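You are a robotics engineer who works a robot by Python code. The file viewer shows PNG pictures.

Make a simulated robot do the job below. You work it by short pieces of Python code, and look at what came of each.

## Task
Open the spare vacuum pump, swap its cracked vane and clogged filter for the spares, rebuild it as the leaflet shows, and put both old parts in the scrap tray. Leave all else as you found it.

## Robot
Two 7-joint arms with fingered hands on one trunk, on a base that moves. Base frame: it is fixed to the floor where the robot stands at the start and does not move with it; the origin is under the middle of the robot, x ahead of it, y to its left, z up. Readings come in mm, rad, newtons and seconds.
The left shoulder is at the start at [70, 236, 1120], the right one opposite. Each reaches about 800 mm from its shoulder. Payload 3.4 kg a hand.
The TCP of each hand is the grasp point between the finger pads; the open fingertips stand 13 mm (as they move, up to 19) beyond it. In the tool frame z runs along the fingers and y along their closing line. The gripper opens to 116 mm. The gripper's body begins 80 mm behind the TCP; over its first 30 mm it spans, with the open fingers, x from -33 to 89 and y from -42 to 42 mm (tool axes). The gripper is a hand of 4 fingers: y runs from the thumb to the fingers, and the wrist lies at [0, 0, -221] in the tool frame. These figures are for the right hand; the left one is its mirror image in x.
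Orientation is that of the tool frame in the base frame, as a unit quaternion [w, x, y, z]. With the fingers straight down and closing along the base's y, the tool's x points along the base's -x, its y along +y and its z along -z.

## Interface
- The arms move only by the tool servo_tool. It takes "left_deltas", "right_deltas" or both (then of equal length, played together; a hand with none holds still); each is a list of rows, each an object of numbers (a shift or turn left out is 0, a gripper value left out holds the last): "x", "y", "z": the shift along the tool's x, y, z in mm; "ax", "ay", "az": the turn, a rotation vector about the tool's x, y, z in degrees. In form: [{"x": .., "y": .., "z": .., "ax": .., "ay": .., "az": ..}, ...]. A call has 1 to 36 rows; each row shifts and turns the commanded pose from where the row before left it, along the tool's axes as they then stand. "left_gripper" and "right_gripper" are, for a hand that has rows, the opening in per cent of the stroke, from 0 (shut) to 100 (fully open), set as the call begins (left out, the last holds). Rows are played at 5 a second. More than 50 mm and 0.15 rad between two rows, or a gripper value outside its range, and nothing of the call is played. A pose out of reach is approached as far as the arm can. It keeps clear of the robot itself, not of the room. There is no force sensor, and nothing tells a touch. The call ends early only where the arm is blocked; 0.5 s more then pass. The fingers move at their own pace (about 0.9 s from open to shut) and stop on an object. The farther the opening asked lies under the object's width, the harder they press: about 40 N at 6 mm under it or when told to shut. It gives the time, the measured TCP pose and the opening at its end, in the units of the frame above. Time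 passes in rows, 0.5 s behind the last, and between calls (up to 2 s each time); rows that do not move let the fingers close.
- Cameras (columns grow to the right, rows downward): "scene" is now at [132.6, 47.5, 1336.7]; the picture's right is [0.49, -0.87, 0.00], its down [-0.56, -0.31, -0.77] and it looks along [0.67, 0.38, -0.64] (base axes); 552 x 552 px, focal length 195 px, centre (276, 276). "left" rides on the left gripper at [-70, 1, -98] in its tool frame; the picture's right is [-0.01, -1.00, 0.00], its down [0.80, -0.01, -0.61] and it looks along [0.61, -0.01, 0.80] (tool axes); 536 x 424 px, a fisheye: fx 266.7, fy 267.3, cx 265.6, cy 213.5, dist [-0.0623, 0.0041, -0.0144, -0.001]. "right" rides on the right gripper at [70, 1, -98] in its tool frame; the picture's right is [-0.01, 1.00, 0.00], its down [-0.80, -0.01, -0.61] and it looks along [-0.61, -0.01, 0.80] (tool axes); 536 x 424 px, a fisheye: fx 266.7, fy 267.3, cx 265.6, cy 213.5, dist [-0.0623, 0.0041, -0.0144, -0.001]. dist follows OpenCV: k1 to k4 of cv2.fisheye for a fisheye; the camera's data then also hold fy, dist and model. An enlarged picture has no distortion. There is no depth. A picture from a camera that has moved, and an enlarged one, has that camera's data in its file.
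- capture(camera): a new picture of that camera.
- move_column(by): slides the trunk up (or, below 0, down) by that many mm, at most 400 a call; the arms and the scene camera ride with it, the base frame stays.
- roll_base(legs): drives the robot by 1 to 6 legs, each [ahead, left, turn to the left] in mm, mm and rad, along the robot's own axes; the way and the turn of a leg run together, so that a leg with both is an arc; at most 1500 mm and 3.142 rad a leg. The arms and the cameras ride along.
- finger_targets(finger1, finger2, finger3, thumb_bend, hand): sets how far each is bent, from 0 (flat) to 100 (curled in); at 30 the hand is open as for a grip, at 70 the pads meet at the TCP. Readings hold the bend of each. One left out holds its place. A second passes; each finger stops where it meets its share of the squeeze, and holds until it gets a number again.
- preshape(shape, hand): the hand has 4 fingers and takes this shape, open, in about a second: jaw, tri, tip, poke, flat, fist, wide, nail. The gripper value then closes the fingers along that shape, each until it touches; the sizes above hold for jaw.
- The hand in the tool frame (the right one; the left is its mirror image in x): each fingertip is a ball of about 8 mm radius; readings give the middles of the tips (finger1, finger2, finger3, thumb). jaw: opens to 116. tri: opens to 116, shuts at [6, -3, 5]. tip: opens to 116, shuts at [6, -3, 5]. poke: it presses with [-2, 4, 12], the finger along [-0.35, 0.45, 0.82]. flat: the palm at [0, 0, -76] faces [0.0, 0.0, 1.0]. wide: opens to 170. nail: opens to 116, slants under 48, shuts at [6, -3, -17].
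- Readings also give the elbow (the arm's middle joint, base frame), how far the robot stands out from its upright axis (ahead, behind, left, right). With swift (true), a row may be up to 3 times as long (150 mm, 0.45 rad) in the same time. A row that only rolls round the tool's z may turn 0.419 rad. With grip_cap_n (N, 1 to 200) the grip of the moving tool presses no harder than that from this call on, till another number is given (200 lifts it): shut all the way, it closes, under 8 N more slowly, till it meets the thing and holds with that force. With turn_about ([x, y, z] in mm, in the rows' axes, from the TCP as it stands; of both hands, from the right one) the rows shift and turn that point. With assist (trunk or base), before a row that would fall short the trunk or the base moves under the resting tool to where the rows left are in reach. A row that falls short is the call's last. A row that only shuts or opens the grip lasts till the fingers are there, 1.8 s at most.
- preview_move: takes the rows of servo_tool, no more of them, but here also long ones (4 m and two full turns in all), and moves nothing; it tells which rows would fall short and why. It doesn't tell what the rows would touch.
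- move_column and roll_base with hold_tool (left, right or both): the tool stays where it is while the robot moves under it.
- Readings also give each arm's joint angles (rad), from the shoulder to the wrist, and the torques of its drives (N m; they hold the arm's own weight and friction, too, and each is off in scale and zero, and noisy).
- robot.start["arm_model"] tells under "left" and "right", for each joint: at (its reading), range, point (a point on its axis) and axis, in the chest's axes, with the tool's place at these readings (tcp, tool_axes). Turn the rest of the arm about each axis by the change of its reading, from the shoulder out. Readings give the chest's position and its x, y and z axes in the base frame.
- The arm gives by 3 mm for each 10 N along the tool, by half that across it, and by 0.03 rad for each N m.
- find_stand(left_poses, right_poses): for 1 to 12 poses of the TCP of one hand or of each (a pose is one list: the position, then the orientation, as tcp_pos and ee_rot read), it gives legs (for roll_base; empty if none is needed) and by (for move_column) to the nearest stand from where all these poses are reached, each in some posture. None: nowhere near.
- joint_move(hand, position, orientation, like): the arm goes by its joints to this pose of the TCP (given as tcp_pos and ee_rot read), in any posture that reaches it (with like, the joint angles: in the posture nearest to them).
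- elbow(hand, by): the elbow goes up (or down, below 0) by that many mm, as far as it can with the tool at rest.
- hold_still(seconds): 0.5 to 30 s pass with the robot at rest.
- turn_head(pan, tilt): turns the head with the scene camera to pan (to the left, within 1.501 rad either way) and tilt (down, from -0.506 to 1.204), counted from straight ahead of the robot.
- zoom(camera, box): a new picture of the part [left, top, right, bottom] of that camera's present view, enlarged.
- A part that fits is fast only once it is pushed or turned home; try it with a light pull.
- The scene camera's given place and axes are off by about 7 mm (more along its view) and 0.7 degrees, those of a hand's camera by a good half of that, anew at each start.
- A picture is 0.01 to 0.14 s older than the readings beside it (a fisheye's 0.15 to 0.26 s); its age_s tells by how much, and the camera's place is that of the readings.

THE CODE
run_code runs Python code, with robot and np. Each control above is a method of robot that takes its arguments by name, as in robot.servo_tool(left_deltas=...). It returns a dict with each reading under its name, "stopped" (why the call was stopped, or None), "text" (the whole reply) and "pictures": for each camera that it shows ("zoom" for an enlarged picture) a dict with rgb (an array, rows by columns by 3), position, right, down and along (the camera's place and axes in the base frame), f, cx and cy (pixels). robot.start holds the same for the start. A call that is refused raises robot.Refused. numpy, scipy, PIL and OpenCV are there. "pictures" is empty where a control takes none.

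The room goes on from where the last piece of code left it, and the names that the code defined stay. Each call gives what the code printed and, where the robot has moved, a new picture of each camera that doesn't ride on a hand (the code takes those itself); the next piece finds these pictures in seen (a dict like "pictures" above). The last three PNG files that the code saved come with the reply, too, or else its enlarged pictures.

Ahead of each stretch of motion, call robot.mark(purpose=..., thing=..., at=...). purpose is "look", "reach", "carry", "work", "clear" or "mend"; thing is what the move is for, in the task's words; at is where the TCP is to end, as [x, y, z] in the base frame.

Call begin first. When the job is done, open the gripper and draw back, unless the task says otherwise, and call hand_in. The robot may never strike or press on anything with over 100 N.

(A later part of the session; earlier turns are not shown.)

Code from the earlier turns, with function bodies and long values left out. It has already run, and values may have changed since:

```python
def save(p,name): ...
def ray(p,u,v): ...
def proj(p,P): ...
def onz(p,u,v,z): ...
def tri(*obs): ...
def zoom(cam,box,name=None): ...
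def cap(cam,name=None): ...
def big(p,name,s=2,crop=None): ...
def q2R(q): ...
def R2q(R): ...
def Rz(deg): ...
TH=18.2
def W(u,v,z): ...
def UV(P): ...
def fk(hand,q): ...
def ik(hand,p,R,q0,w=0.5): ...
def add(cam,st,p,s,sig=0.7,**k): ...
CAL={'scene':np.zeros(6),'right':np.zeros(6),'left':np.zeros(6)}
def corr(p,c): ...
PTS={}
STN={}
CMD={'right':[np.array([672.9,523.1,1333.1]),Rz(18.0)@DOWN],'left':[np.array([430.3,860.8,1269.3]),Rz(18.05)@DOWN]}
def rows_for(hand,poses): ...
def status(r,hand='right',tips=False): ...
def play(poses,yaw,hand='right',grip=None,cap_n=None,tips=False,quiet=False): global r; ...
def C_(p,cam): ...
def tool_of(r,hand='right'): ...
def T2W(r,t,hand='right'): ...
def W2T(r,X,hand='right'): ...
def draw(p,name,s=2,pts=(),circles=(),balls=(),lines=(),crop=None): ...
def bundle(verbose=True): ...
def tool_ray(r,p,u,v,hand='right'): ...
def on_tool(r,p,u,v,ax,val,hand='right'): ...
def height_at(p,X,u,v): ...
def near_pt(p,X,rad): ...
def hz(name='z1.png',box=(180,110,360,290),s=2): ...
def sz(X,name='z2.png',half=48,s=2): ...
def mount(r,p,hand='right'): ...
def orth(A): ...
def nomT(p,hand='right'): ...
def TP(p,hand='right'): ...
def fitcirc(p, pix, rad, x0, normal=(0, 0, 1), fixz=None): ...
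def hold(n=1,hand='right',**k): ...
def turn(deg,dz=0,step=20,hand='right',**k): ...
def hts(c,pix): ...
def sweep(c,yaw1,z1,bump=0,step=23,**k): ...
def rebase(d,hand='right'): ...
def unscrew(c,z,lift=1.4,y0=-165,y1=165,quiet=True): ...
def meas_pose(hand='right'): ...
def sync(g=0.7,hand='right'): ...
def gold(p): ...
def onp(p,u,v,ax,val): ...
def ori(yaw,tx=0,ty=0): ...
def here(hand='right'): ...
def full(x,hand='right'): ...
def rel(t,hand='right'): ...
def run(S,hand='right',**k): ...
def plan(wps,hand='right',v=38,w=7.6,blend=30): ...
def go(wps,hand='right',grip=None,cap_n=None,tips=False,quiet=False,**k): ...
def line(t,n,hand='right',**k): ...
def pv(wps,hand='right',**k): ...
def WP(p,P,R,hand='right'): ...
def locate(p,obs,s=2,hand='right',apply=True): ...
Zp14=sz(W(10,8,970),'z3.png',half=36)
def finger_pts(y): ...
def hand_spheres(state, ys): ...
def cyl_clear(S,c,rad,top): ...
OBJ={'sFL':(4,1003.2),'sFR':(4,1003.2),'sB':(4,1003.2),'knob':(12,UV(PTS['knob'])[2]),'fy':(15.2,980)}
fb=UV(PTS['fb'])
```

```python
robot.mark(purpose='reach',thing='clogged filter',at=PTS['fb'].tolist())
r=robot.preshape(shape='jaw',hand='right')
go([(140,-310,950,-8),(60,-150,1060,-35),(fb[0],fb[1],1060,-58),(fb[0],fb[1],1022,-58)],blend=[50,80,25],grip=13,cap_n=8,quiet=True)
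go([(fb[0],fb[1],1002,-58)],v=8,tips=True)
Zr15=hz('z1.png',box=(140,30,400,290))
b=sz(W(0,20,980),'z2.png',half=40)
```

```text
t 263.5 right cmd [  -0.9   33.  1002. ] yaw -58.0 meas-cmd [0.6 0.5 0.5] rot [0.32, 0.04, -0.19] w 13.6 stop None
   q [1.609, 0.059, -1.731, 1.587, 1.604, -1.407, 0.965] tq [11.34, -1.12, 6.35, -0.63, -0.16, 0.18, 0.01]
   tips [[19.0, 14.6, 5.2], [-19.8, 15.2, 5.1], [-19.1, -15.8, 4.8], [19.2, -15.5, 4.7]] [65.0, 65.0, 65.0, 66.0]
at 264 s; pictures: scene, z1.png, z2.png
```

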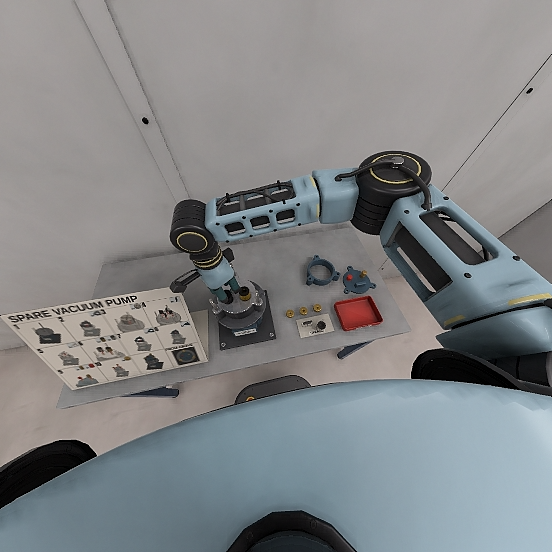

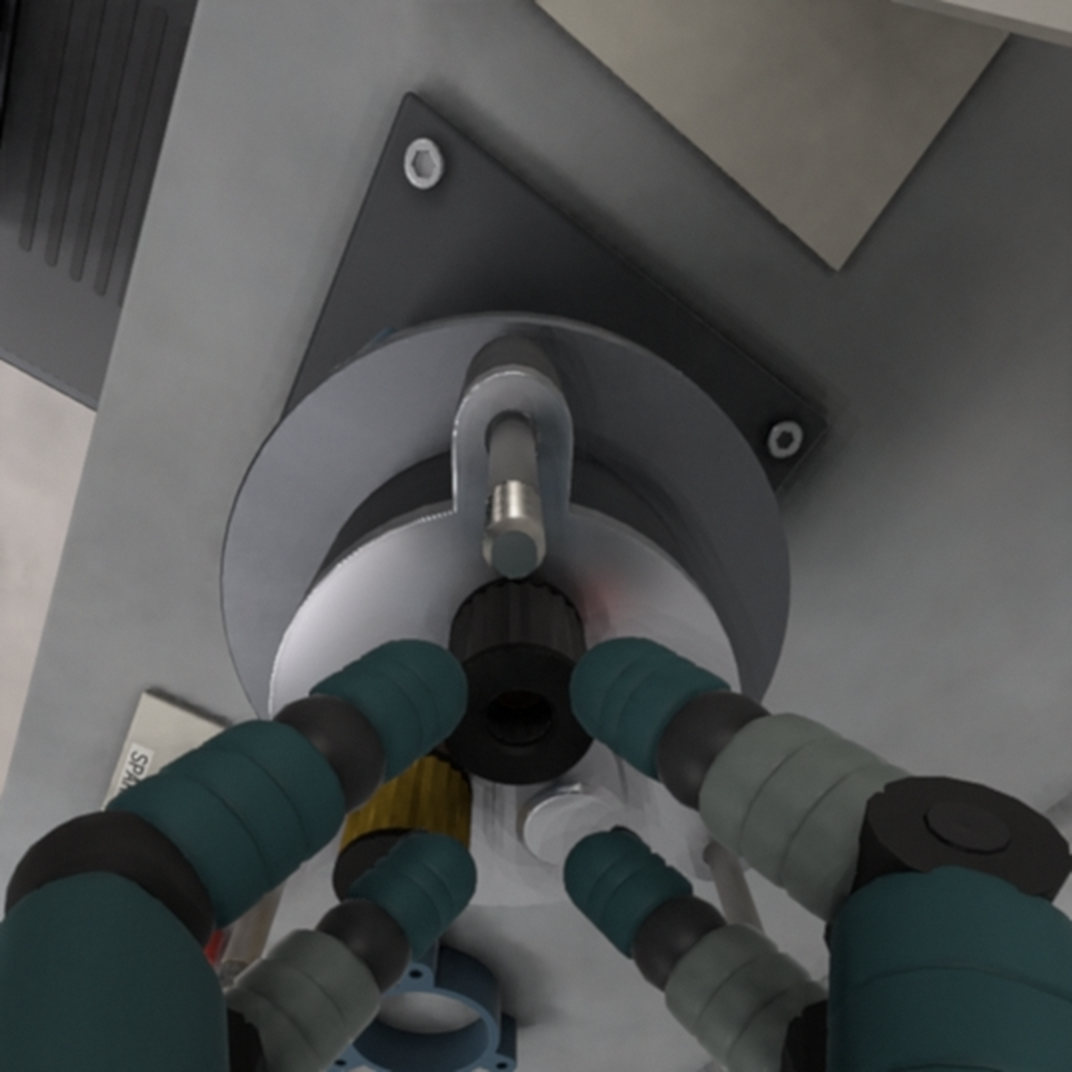

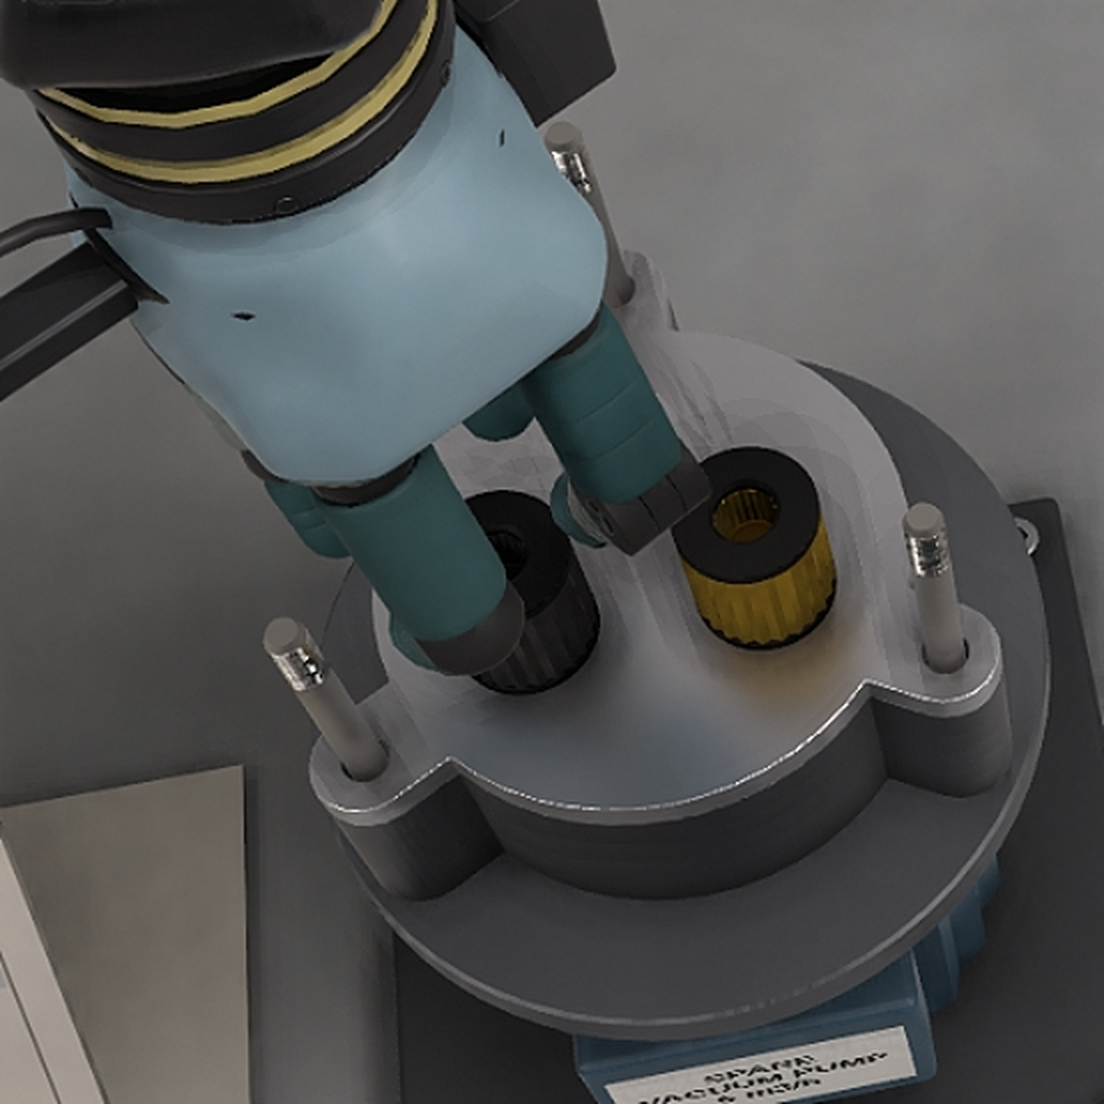

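```python
add('right','r15',Zr15,2,sFL=(514,554),bFL=(424,163),bBL=(785,439),fb=(518,717))
add('scene','s15',b,2,sB=(563,135),sFR=(923,519),sFL=(284,635),fy=(744,512))
bundle(False); print({n:UV(PTS[n]) for n in ('fb','fy','knob','sB','sFL','sFR')})
q,P,R=locate(Zr15,dict(sFL=(514,554),bFL=(424,163),bBL=(785,439)),apply=False)
zt=CMD['right'][0][2]+0.4-UV(PTS['fb'])[2]
c=onz(TP(Zr15),518/2,717/2,zt); print(c)
t=rel([c[0],c[1],c[2]+2.2]); print(t)
go([t+[0,0,14,0,0,0],t],v=7,blend=3,tips=True)
a=hz('z1.png',box=(200,130,335,265))
```

```text
{'fb': array([ -0.2,  33.3, 976.5]), 'fy': array([ -1. , -17. , 977.2]), 'knob': array([ 29.1,   7.8, 966.7]), 'sB': array([  80.9,    7.5, 1003.4]), 'sFL': array([ -22.6,   68.1, 1003.6]), 'sFR': array([ -23.5,  -51.8, 1003.5])}
located [  -0.6   33.3 1002.5] vs cmd [0.3 0.3 0.5] vs reading [-0.3 -0.4 -0.3] rot [0.16, -0.02, -0.22] res [-0.  -0.3 -0.4  0.4  0.3  0.6]
[ 0.4  0.1 25.9]
[ -1.1  33.4 973.9 -58.    0.    0. ]
t 265.4 right cmd [ -1.1  33.4 973.9] yaw -58.0 meas-cmd [-0.2  0.7 -0.5] rot [0.16, 0.02, -0.19] w 13.7 stop None
   q [1.552, 0.045, -1.784, 1.564, 1.55, -1.351, 0.967] tq [11.17, -1.63, 6.16, -0.55, -0.14, 0.19, -0.07]
   tips [[19.0, 14.6, 5.2], [-18.9, 15.8, 4.9], [-19.1, -15.8, 4.8], [19.2, -15.5, 4.7]] [65.0, 65.0, 65.0, 66.0]
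at 265 s; pictures: scene, z1.png
```

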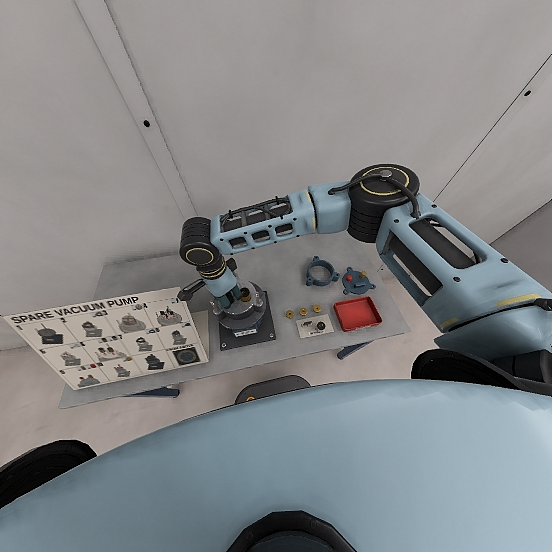

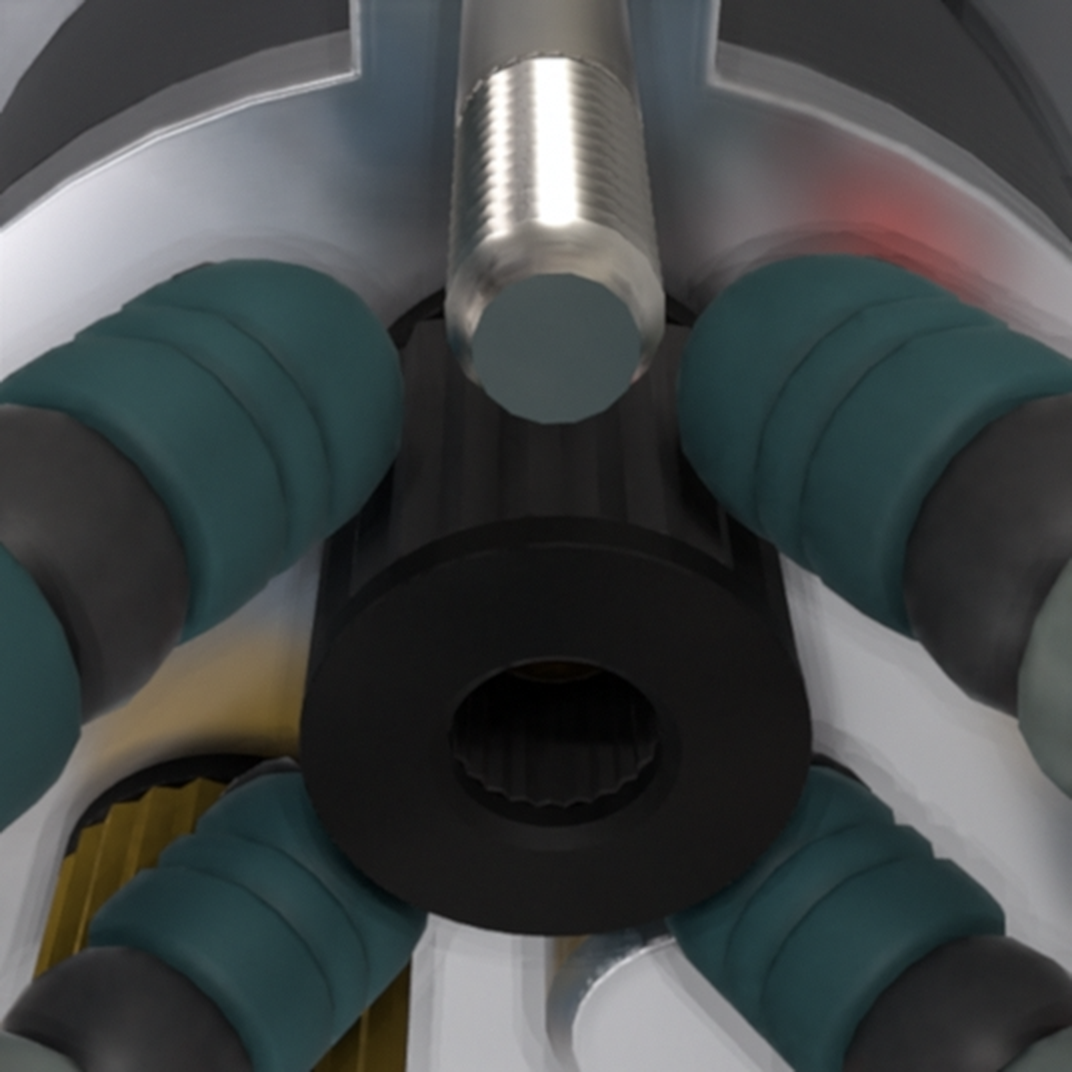

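```python
Zfb0=a
print(fitcirc(TP(a),np.array([(300,733),(812,733),(556,936),(556,543),(380,885),(735,885)])/2,15.2,[0,0,0]))
line(rel([0,0.6,0]),1,grip=3,cap_n=6)
hold(2,tips=True)
a=hz('z1.png',box=(170,50,370,250),s=1)
robot.mark(purpose='work',thing='clogged filter',at=W(fb[0],fb[1],984).tolist())
h=here(); go([h+[0,0,10,0,0,0]],v=4,tips=True)
a=hz('z2.png',box=(170,50,370,250),s=2)
b=sz(W(0,20,970),'z3.png',half=40)
```

```text
(array([-1.3,  0.9, -3.7]), array([ 0. , -0.1, -0.1,  0. , -0. ,  0.2]))
t 266.5 right cmd [ -0.6  33.7 973.9] yaw -58.0 meas-cmd [ 0.7  0.  -0.1] rot [0.16, 0.02, -0.19] w 5.1 stop None
   q [1.552, 0.044, -1.784, 1.56, 1.552, -1.353, 0.963] tq [11.79, -1.99, 6.35, 0.09, 0.02, 0.3, -0.13]
t 267.6 right cmd [ -0.6  33.7 973.9] yaw -58.0 meas-cmd [ 0.7 -0.1  0. ] rot [0.16, 0.02, -0.19] w 5.3 stop None
   q [1.552, 0.044, -1.784, 1.56, 1.552, -1.353, 0.963] tq [11.8, -1.87, 6.49, -0.74, -0.07, 0.31, -0.09]
   tips [[18.6, 8.7, 4.2], [-19.8, 9.9, 3.5], [-18.6, -10.9, 4.3], [19.0, -8.1, 3.1]] [70.0, 69.0, 68.0, 69.0]
t 268.9 right cmd [ -0.6  33.7 983.9] yaw -58.0 meas-cmd [-0.2  0.6  0.3] rot [0.16, 0.02, -0.19] w 4.6 stop None
   q [1.564, 0.049, -1.768, 1.569, 1.562, -1.368, 0.965] tq [12.05, -1.79, 6.51, -0.39, 0.08, 0.39, -0.05]
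   tips [[18.6, 8.4, 3.3], [-19.8, 9.9, 3.5], [-18.6, -10.9, 4.3], [19.6, -7.9, 2.3]] [70.0, 69.0, 68.0, 73.0]
at 269 s; pictures: scene, z1.png, z2.png, z3.png
```

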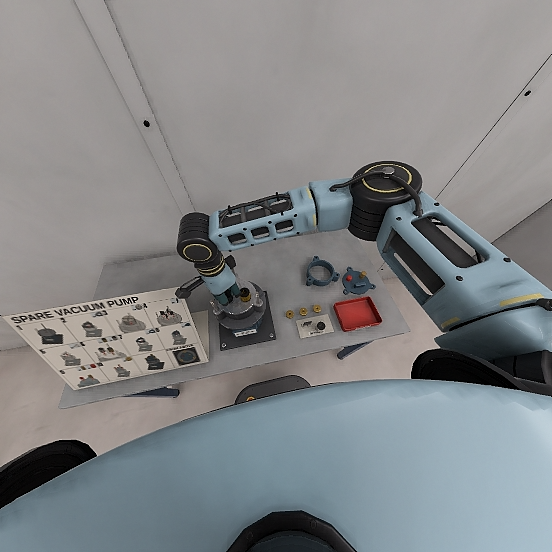

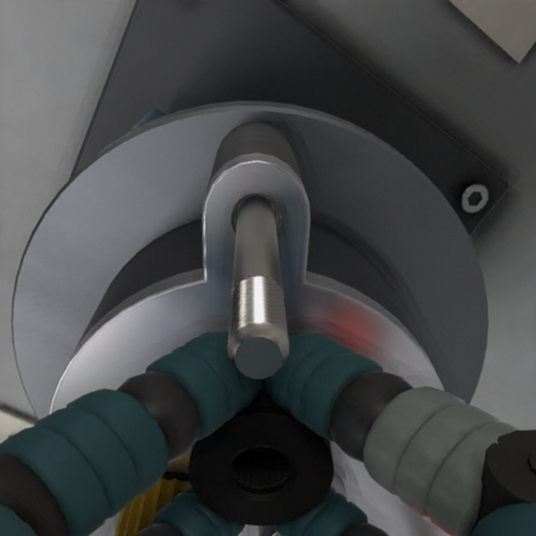

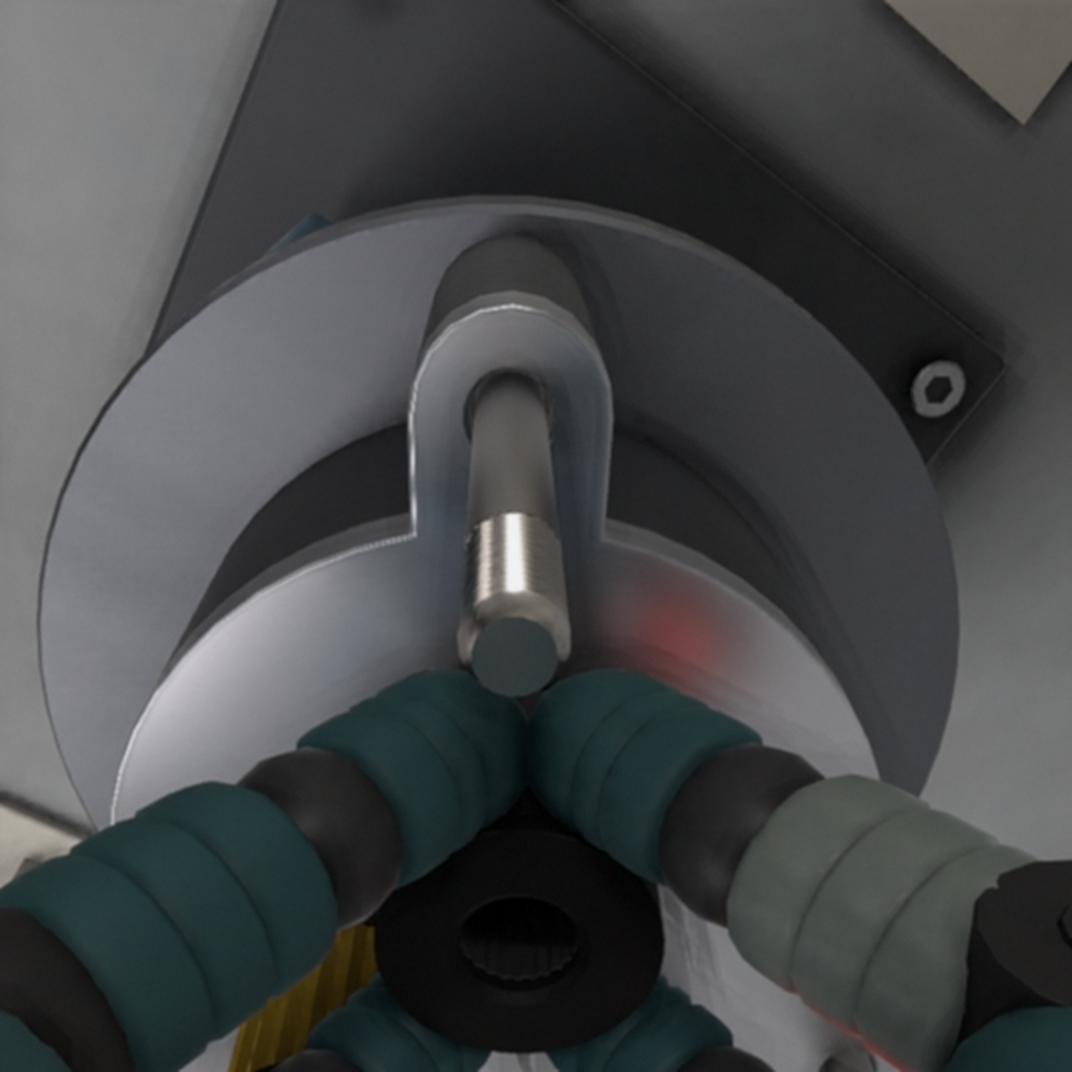

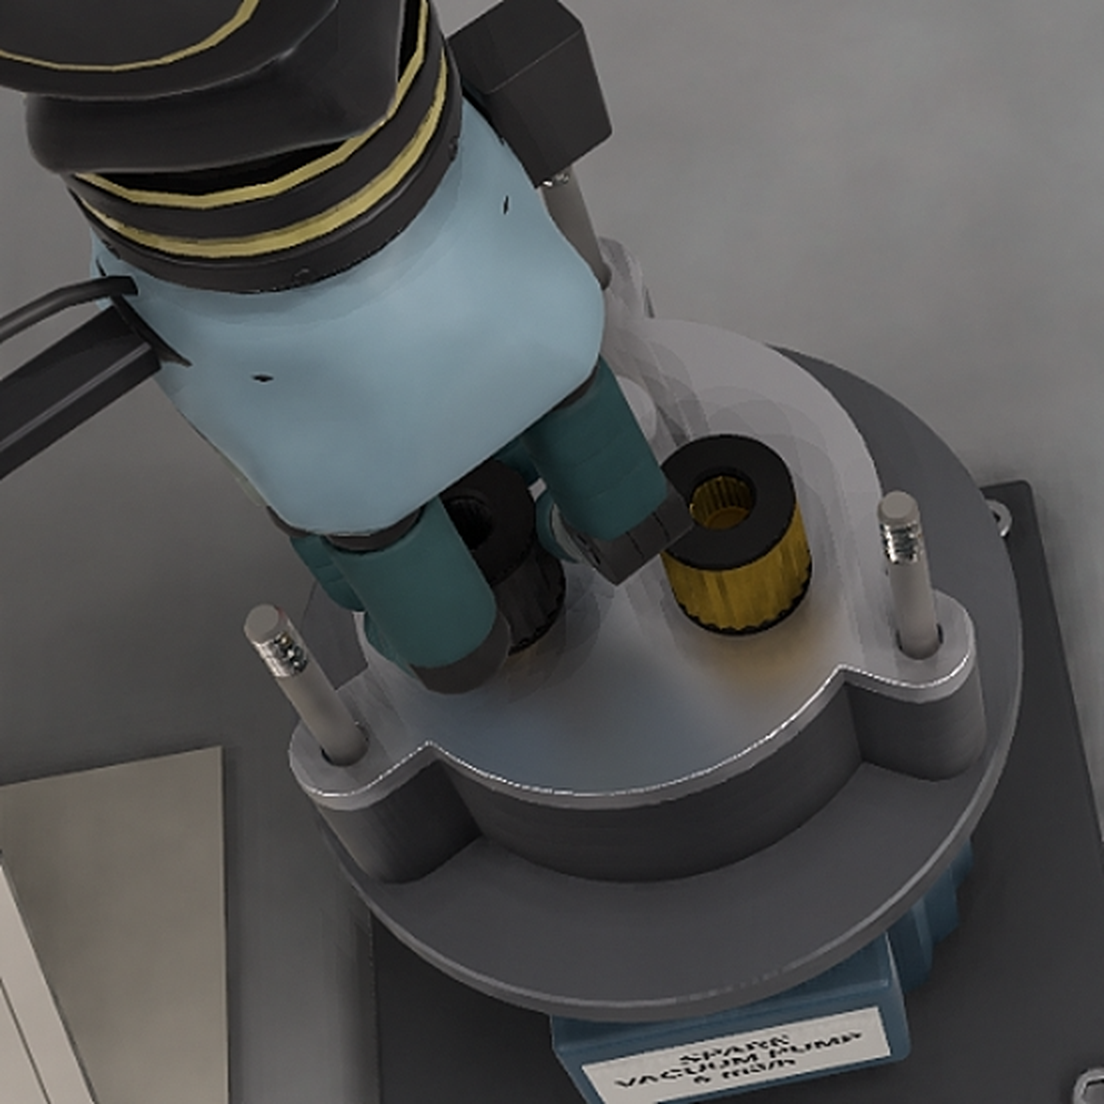

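```python
robot.mark(purpose='carry',thing='clogged filter',at=W(-60,-445,778).tolist())
h=here(); go([h+[0,0,22,0,0,0]],v=12,quiet=True)
Zfb1=hz('z1.png',box=(170,90,370,290),s=1)
go([(h[0],h[1],1065),(-30,-190,1055,-50),(-60,-445,900,-30),(-60,-445,790,-30)],blend=[25,80,60],tips=True)
sync(0.5)
go([(-60,-445,777.5)],v=5)
a=hz('z2.png',box=(130,60,400,330),s=1.5)
Zp16=sz(W(10,8,970),'z3.png',half=36)
```

```text
t 275.2 right cmd [ -60. -445.  790.] yaw -30.0 meas-cmd [ 0.  -1.2  0.1] rot [0.1, -0.05, -0.02] w 5.2 stop None
   q [1.309, 1.358, -2.15, 1.808, 1.244, -0.785, -0.443] tq [6.33, 0.9, 4.4, 0.31, -0.15, 0.16, -0.13]
   tips [[18.6, 8.4, 3.3], [-19.1, 9.5, 4.7], [-19.3, -10.5, 3.6], [19.9, -6.1, 3.1]] [70.0, 70.0, 69.0, 74.0]
   sync [ 0.5 -0.3 -0.3] [0.04, -0.01, -0.05]
t 276.4 right cmd [ -60.  -445.   777.5] yaw -30.0 meas-cmd [-0.6 -0.2  1.5] rot [0.1, -0.05, -0.02] w 5.2 stop None
   q [1.279, 1.325, -2.155, 1.773, 1.243, -0.75, -0.435] tq [6.68, 1.13, 4.09, 0.2, -0.12, 0.17, -0.17]
at 276 s; pictures: scene, z1.png, z2.png, z3.png
```

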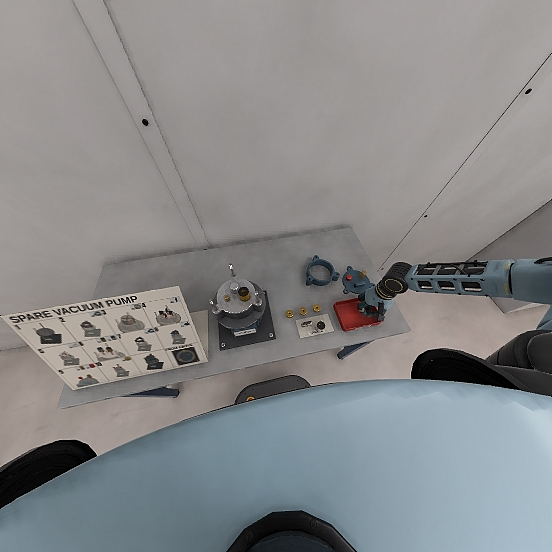

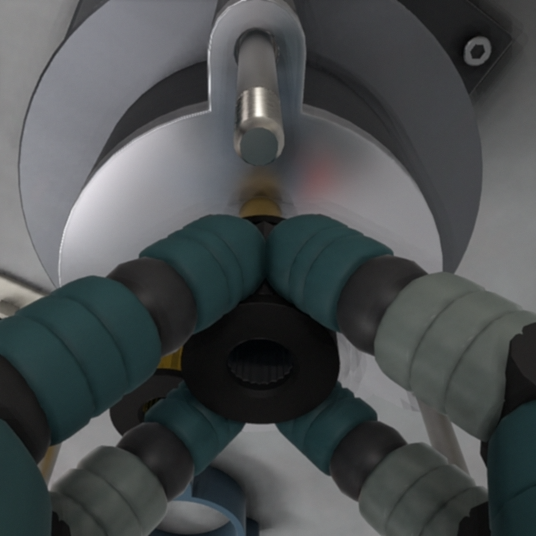

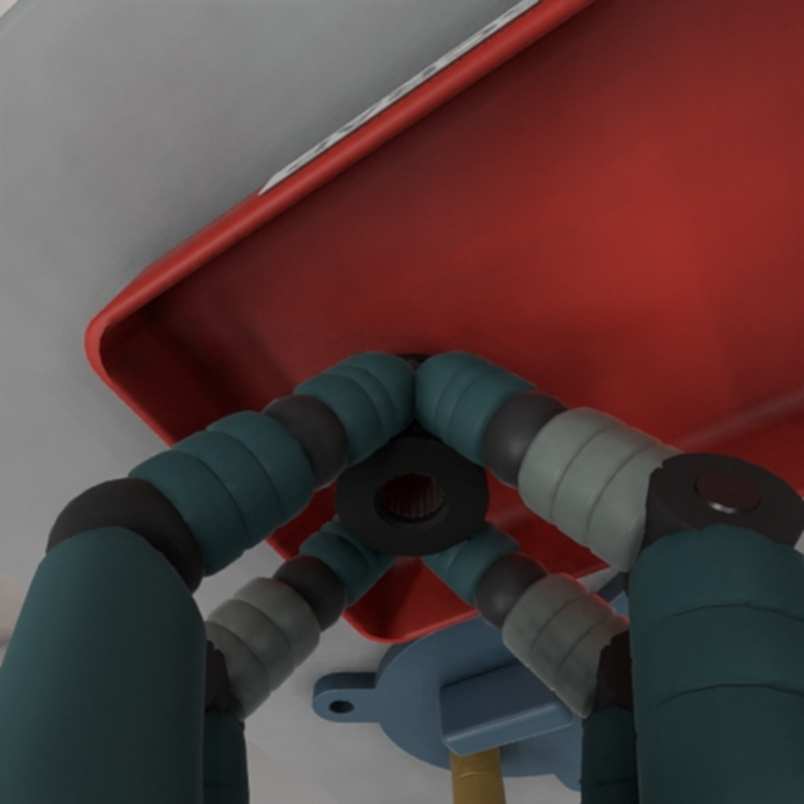

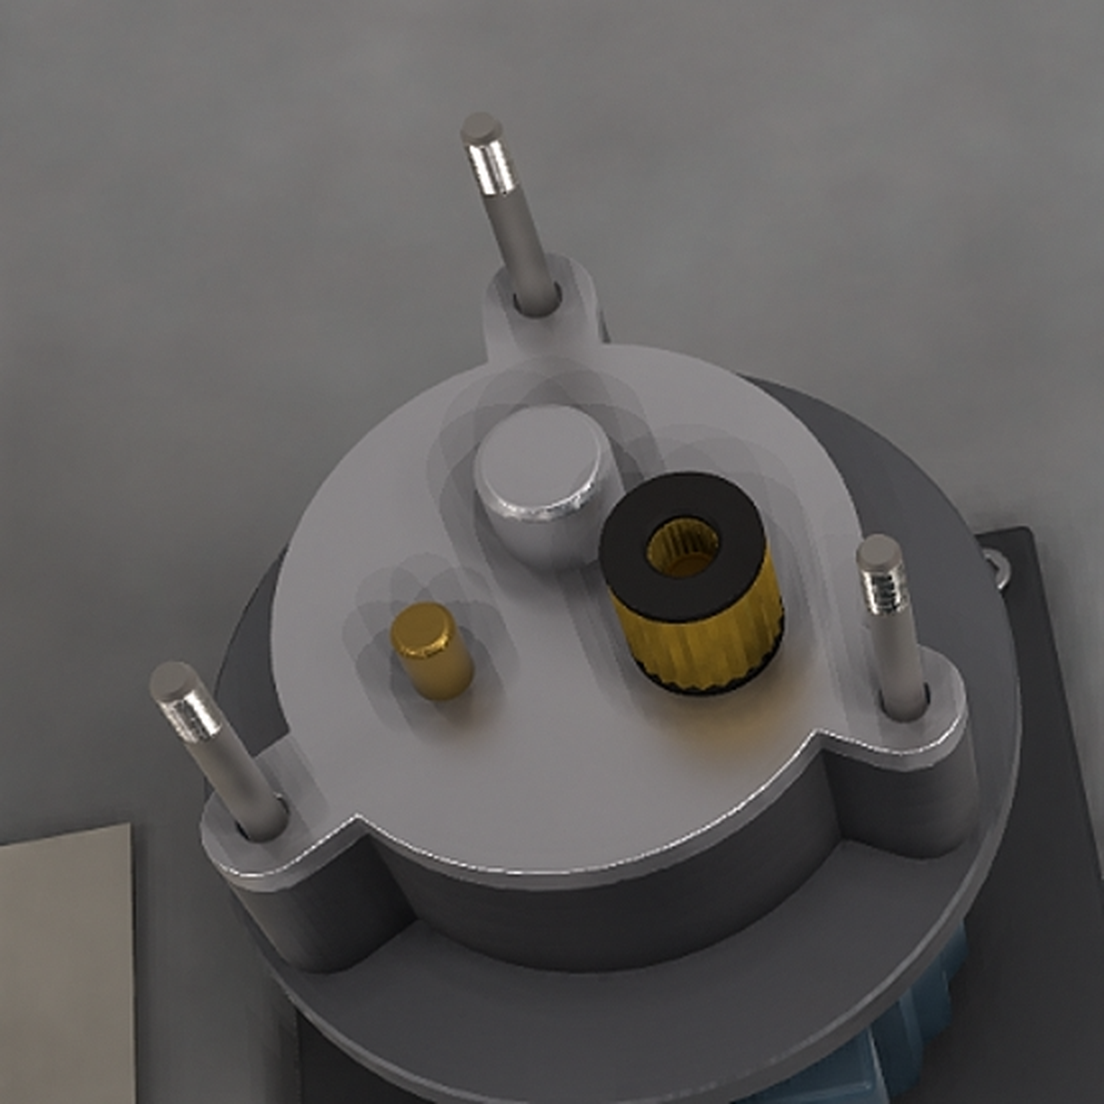

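```python
line([-60,-445,775],1)
robot.mark(purpose='clear',thing='clogged filter',at=W(-60,-445,820).tolist())
hold(2,grip=22,cap_n=8,tips=True)
a=hz('z2.png',box=(130,60,400,330),s=1.5)
add('scene','s16',Zp16,2,sB=(481,129),sFR=(879,552),sFL=(174,680),fy=(683,546),knob=(541,458),pin=(421,627))
p16=C_(Zp16,'scene'); bundle(False); p16=corr(Zp16,CAL['scene']+STN['s16'])
for z in (960,962,964): print(UV(onz(p16,421/2,627/2,z)))
for z in (943,945): print('holes',[UV(onz(p16,u/2,v/2,z)) for u,v in ((537,297),(905,701),(261,816))],'pin foot',UV(onz(p16,441/2,671/2,z)))
```

```text
t 277.2 right cmd [ -60. -445.  775.] yaw -30.0 meas-cmd [ 0.4 -0.2  0.2] rot [0.1, -0.05, -0.02] w 5.2 stop None
   q [1.274, 1.319, -2.157, 1.766, 1.241, -0.744, -0.431] tq [6.92, 1.63, 3.89, 0.23, -0.11, 0.2, -0.07]
t 278.5 right cmd [ -60. -445.  775.] yaw -30.0 meas-cmd [ 0.4 -0.1  0.1] rot [0.1, -0.05, -0.02] w 27.5 stop None
   q [1.272, 1.318, -2.157, 1.766, 1.239, -0.744, -0.429] tq [7.01, 2.1, 4.47, 0.07, -0.08, 0.12, -0.08]
   tips [[18.4, 21.1, 3.8], [-18.9, 22.0, 4.0], [-18.5, -20.7, 4.3], [18.6, -19.6, 4.2]] [60.0, 61.0, 61.0, 61.0]
[  2.   34.1 960. ]
[  0.9  33.7 962. ]
[ -0.2  33.4 964. ]
holes [array([ 81.7,   7.9, 943. ]), array([-23.7, -51.4, 943. ]), array([-21.7,  69. , 943. ])] pin foot [  1.  34. 943.]
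holes [array([ 80.4,   7.7, 945. ]), array([-24.6, -51.4, 945. ]), array([-22.6,  68.5, 945. ])] pin foot [ -0.   33.7 945. ]
at 279 s; pictures: scene, z2.png
```

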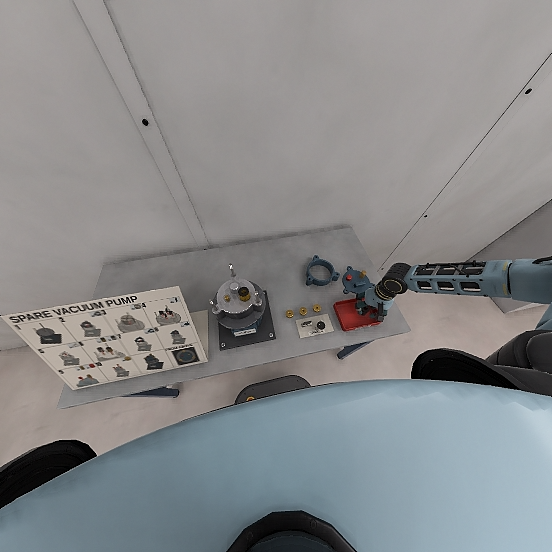

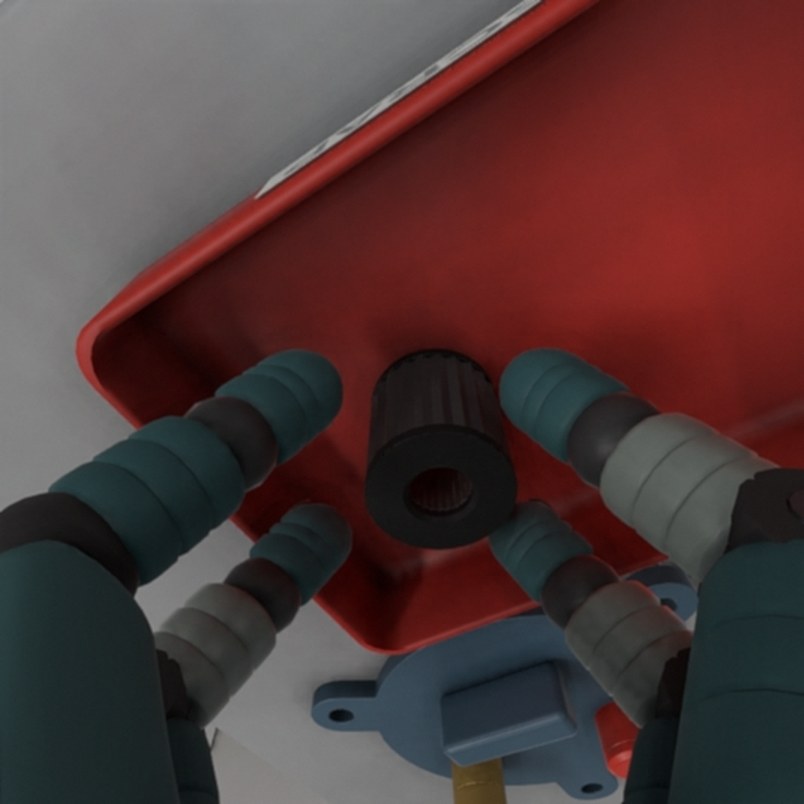

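```python
kn=UV(PTS['knob']); print(kn)
OBJ={'sFL':(4,1003.5),'sFR':(4,1003.5),'sB':(4,1003.5),'fy':(15.2,977.5)}
print({n:round(min(cyl_clear(hand_spheres([kn[0]+19,kn[1],959+dz,0,0,0],[y1,y2,y2,y1]),UV(PTS[n]),rad,top) for y1,y2,dz in ((24,24,0),(24,24,15),(24,24,30),(24,24,45),(16,6,0))),1) for n,(rad,top) in OBJ.items()})
go([(-60.5,-444,800)],v=14,quiet=True)
a=hz('z2.png',box=(130,60,400,330),s=1)
robot.mark(purpose='reach',thing='end plate of the pump',at=W(kn[0]+19,kn[1],959).tolist())
go([(-58,-440,870,-28),(10,-170,1060,-10),(kn[0]+19,kn[1],1060,0),(kn[0]+19,kn[1],1015,0)],blend=[40,80,25],grip=28,quiet=True)
go([(kn[0]+19,kn[1],988,0)],v=9,tips=True)
Zr17=hz('z1.png',box=(110,15,430,335))
```

```text
[ 29.1   7.8 966.7]
{'sFL': np.float64(37.8), 'sFR': np.float64(38.5), 'sB': np.float64(3.3), 'fy': np.float64(5.6)}
t 286.1 right cmd [ 48.1   7.8 988. ] yaw 0.0 meas-cmd [ 0.8 -1.4  2.2] rot [-0.21, 0.15, -0.01] w 33.5 stop None
   q [1.588, 0.106, -1.756, 1.468, 1.607, -1.391, -0.216] tq [12.18, -1.19, 6.08, -0.58, -0.08, 0.18, -0.01]
   tips [[19.2, 24.1, 4.2], [-18.9, 23.7, 4.2], [-19.0, -23.8, 4.4], [19.4, -24.1, 4.4]] [59.0, 59.0, 59.0, 58.0]
at 286 s; pictures: scene, z2.png, z1.png
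```

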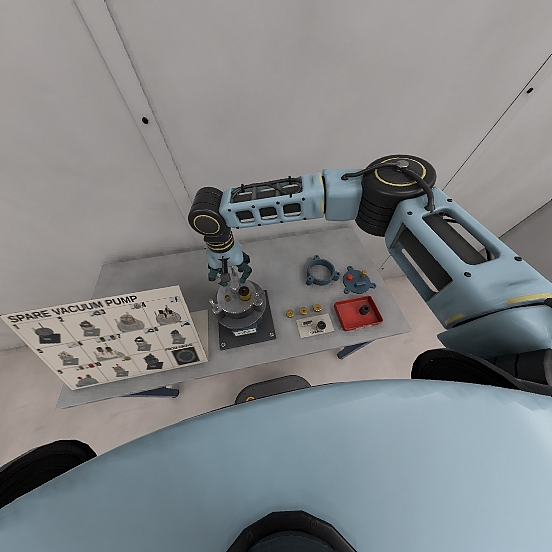

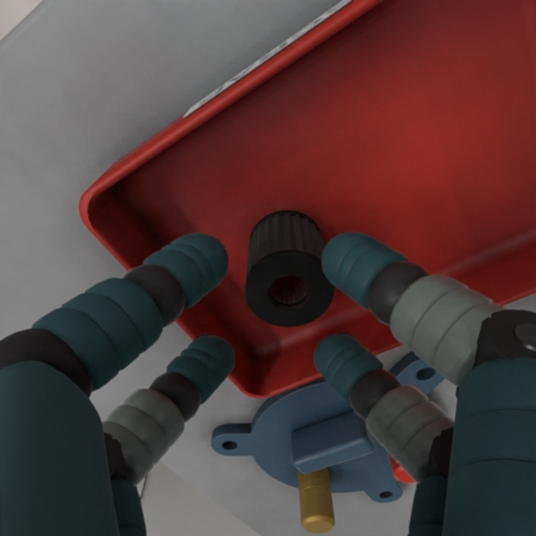

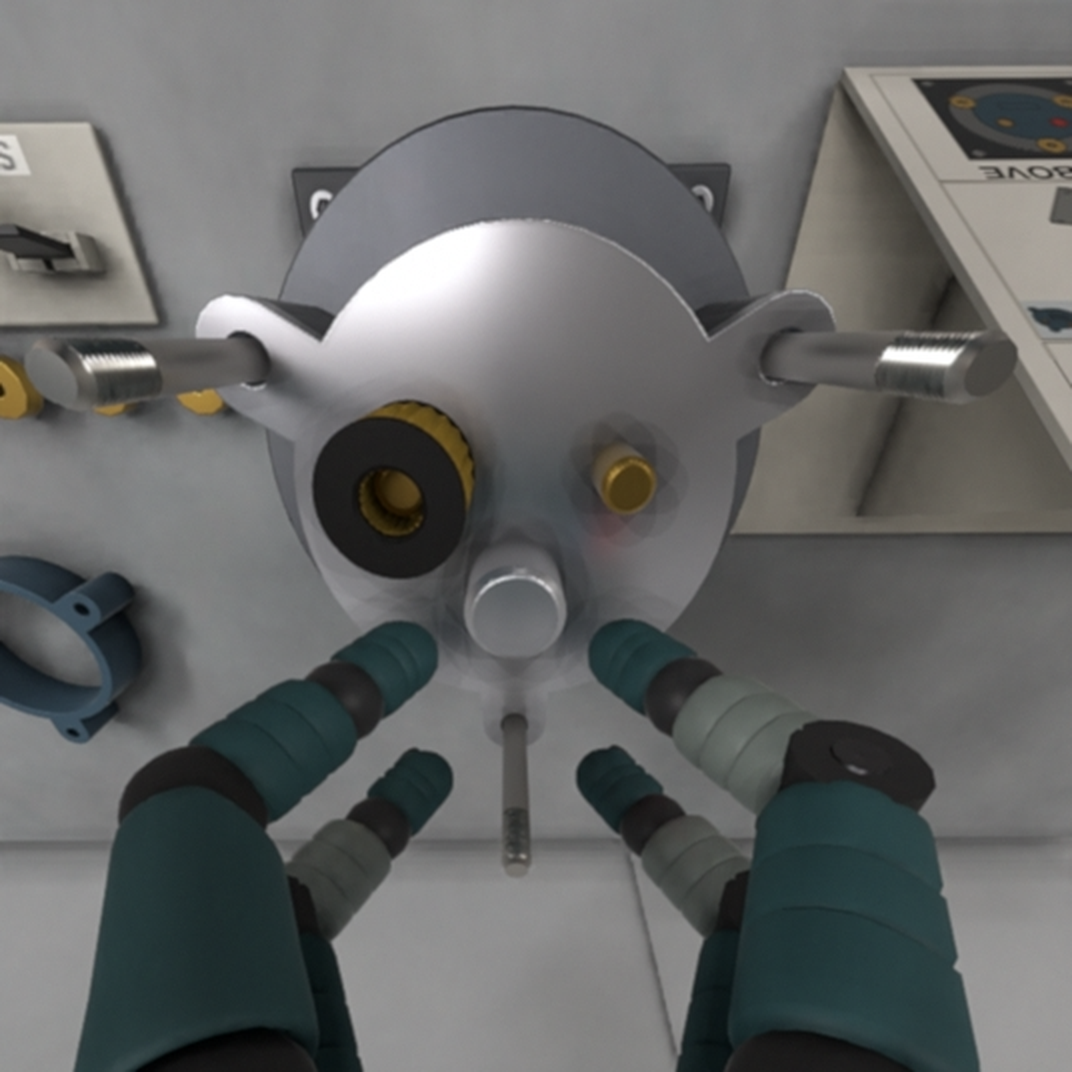

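```python
add('right','r17',Zr17,2,sFR=(50,374),sFL=(990,366),sB=(517,870),knob=(516,617),fy=(392,501),pin=(629,486),cBL=(159,325),cFL=(91,123))
bundle(False); print({n:UV(PTS[n]) for n in ('pin','fy','knob','sB','sFL','sFR')})
q,P,R=locate(Zr17,dict(sFR=(50,374),sFL=(990,366),sB=(517,870),cBL=(159,325),cFL=(91,123),knob=(516,617),pin=(629,486)))
kn=UV(PTS['knob']); print(fitcirc(q,np.array([(465,612),(567,612),(516,659),(516,570)])/2,12,PTS['knob'],fixz=kn[2]-1))
print('plate top from holes',[UV(onz(q,u/2,v/2,944.5)) for u,v in ((247,359),(785,355),(514,722))])
go([(kn[0]+19,kn[1],975),(kn[0]+19,kn[1],959.3)],v=7,blend=2,tips=True)
Zr18=hz('z1.png',box=(110,15,430,335))
a=hz('z2.png',box=(200,110,335,245))
```

```text
{'pin': array([-2.4e+09, -8.0e+08,  4.6e+09]), 'fy': array([ -1.1, -16.8, 977.2]), 'knob': array([ 28.7,   8. , 967.1]), 'sB': array([  80.7,    7.7, 1003.6]), 'sFL': array([ -22.8,   68.2, 1003.7]), 'sFR': array([ -23.7,  -51.7, 1003.7])}
located [ 47.7   7.  990.3] vs cmd [-0.4 -0.8  2.3] vs reading [-0.3 -0.3  0.8] rot [-1.23, -2.27, -1.45] res [ -0.1  12.    0.1  -2.5   1.5  -5.7   0.9  -8.6  -3.6 -10.2   0.1  -2.3 -13.   72.3]
(array([638.4, 497. ,  12.7]), array([ 0.2,  0.2, -0.2, -0.3]))
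plate top from holes [array([-23.5, -50.6, 944.5]), array([-19.7,  67.9, 944.5]), array([ 83.1,   5.5, 944.5])]
t 287.9 right cmd [ 47.7   8.  959.3] yaw 0.0 meas-cmd [ 1.1  0.9 -1. ] rot [-0.21, 0.15, -0.01] w 33.5 stop None
   q [1.531, 0.087, -1.789, 1.435, 1.56, -1.346, -0.22] tq [12.04, -1.54, 5.98, -0.64, -0.18, 0.17, -0.08]
   tips [[19.2, 24.1, 4.2], [-18.9, 23.7, 4.2], [-19.0, -23.8, 4.4], [19.4, -24.1, 4.4]] [59.0, 59.0, 59.0, 58.0]
at 288 s; pictures: scene, z1.png, z2.png
```

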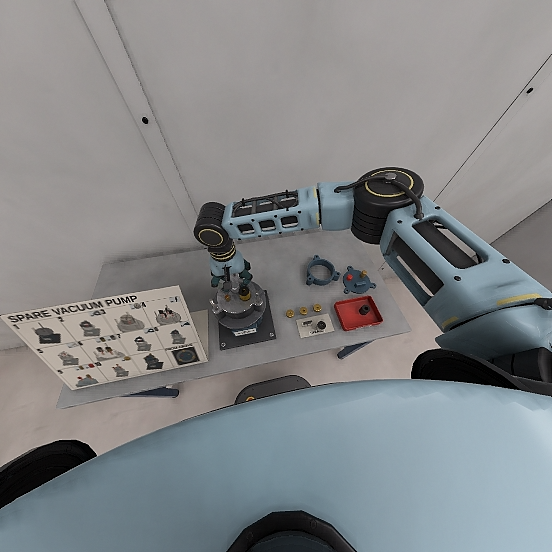

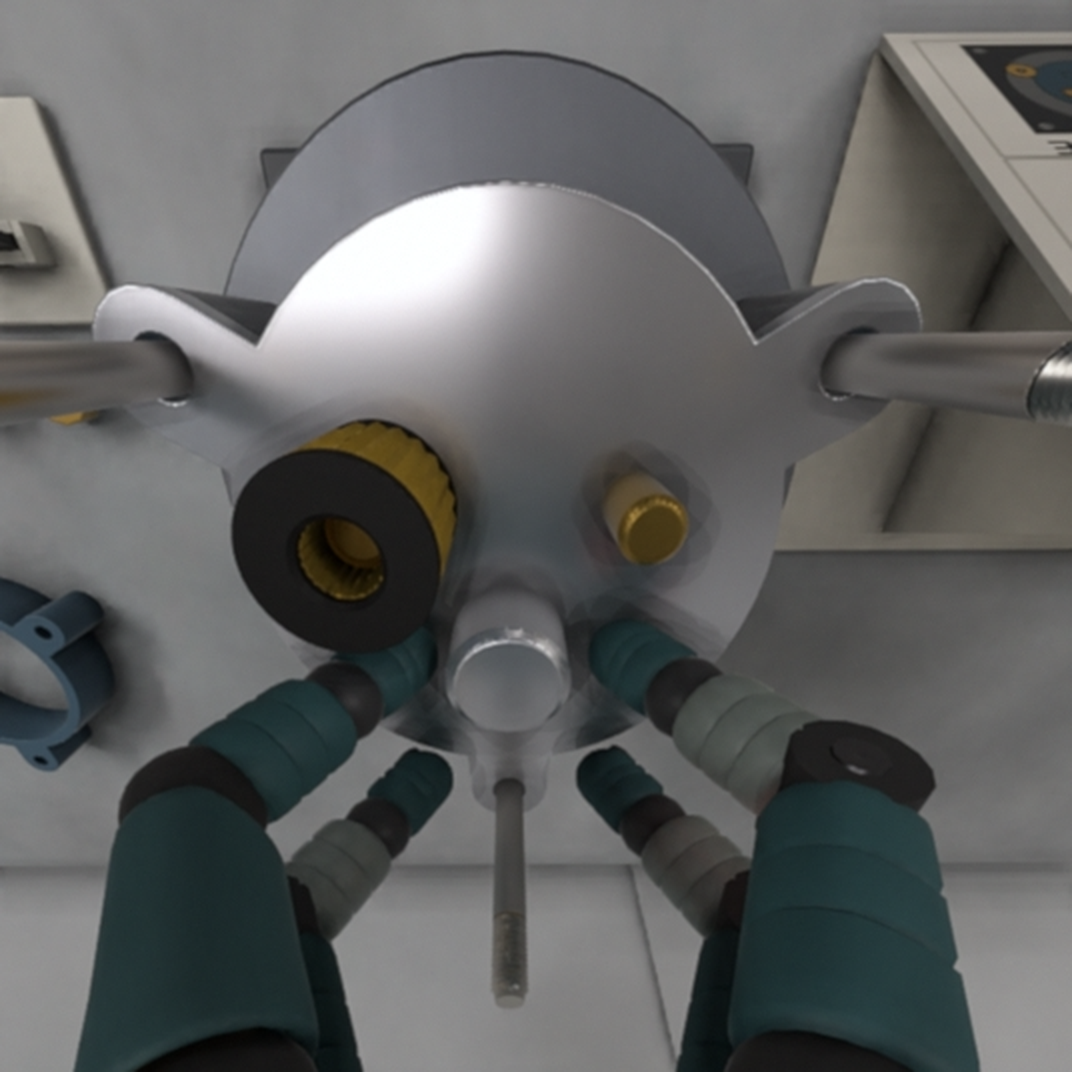

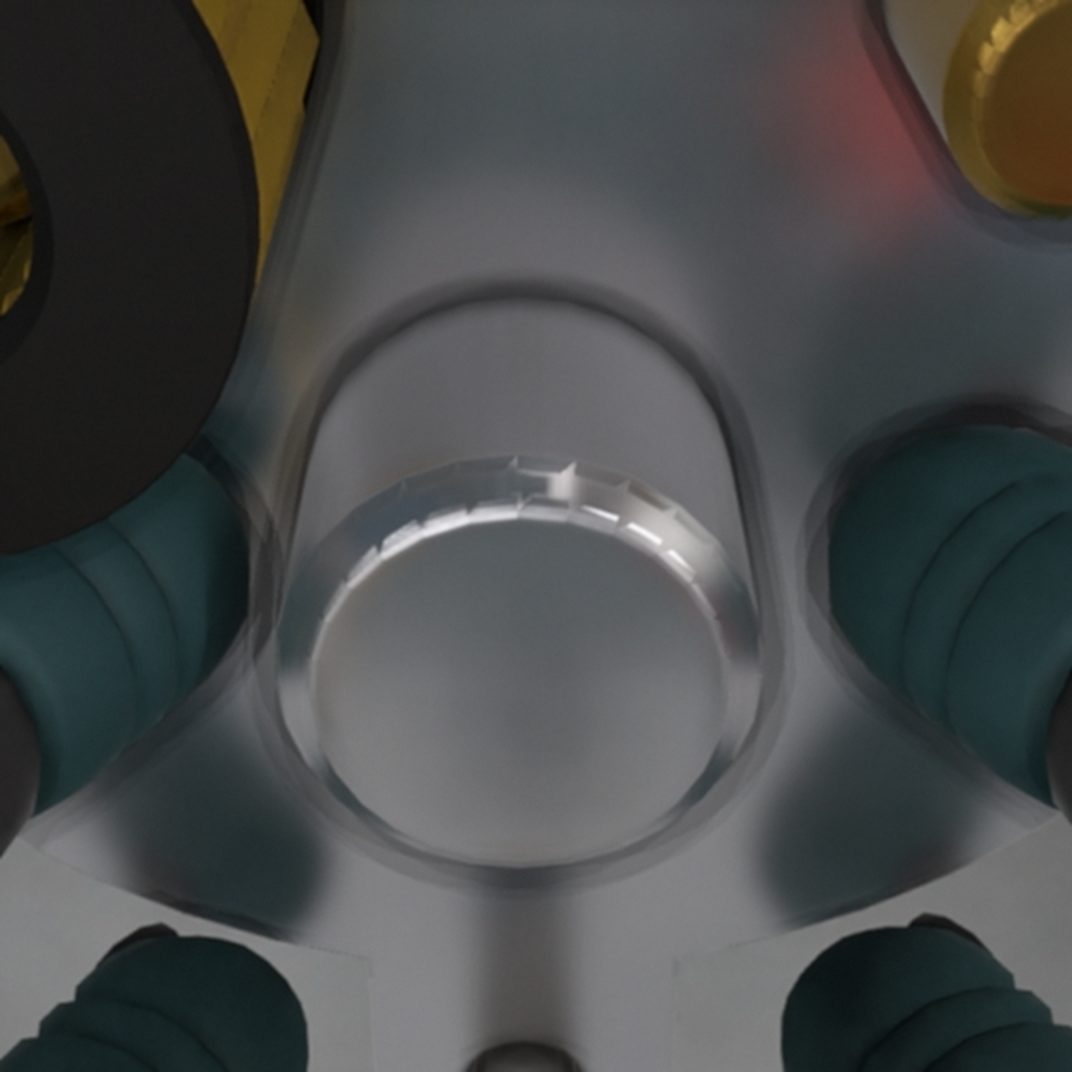

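```python
Zk=a
PTS['pin']=W(-0.3,33.4,964)
add('right','r18',Zr18,2,sB=(510,999),knob=(509,686),fy=(339,556),pin=(656,531),cFL=(34,98))
bundle(False); print({n:UV(PTS[n]) for n in ('pin','fy','knob','sB','sFL','sFR')},STN['r17'],STN['r18'])
_loc=locate
q,P,R=locate(Zr18,dict(sB=(510,999),knob=(509,686),fy=(339,556),pin=(656,531),cFL=(34,98)),apply=False)
zt=UV(P)[2]-UV(PTS['knob'])[2]; print('knob top in tool z',zt,onz(TP(Zk),519/2,692/2,zt))
print(fitcirc(TP(Zk),np.array([(277,672),(761,672),(519,456),(400,480),(640,482)])/2,12.5,[19,0,-6],fixz=zt+2))
print('plate top from holes',[UV(onz(q,u/2,v/2,944.5)) for u,v in ((162,368),(852,363),(509,790))])
```

```text
{'pin': array([ -0.4,  33.3, 964.5]), 'fy': array([ -1.2, -16.7, 977.5]), 'knob': array([ 29. ,   8.1, 966.8]), 'sB': array([  80.6,    7.7, 1004. ]), 'sFL': array([ -22.8,   68.2, 1004.1]), 'sFR': array([ -23.7,  -51.5, 1004. ])} [-0.7  0.4  0.8  0.3 -1.   0.3] [-0.4 -0.5  0.7  1.2 -0.6 -0.8]
located [ 48.    9.  957.3] vs cmd [ 0.3  1.  -2. ] vs reading [-0.4 -0.1 -1.1] rot [-0.14, 0.17, -0.0] res [ 0.1 -0.7 -0.1  0.3 -0.3  0.4  0.3 -0.3 -0.1 -0.1]
knob top in tool z -9.583491524461238 [18.8 -1.2 -9.6]
(array([18.6, -1.2, 12.8]), array([-0. ,  0. , -0.1,  0.1,  0. ]))
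plate top from holes [array([-23.1, -51.5, 944.5]), array([-22.3,  68.1, 944.5]), array([ 80.6,   7.5, 944.5])]
at 288 s; pictures: none, as the robot has not moved
```

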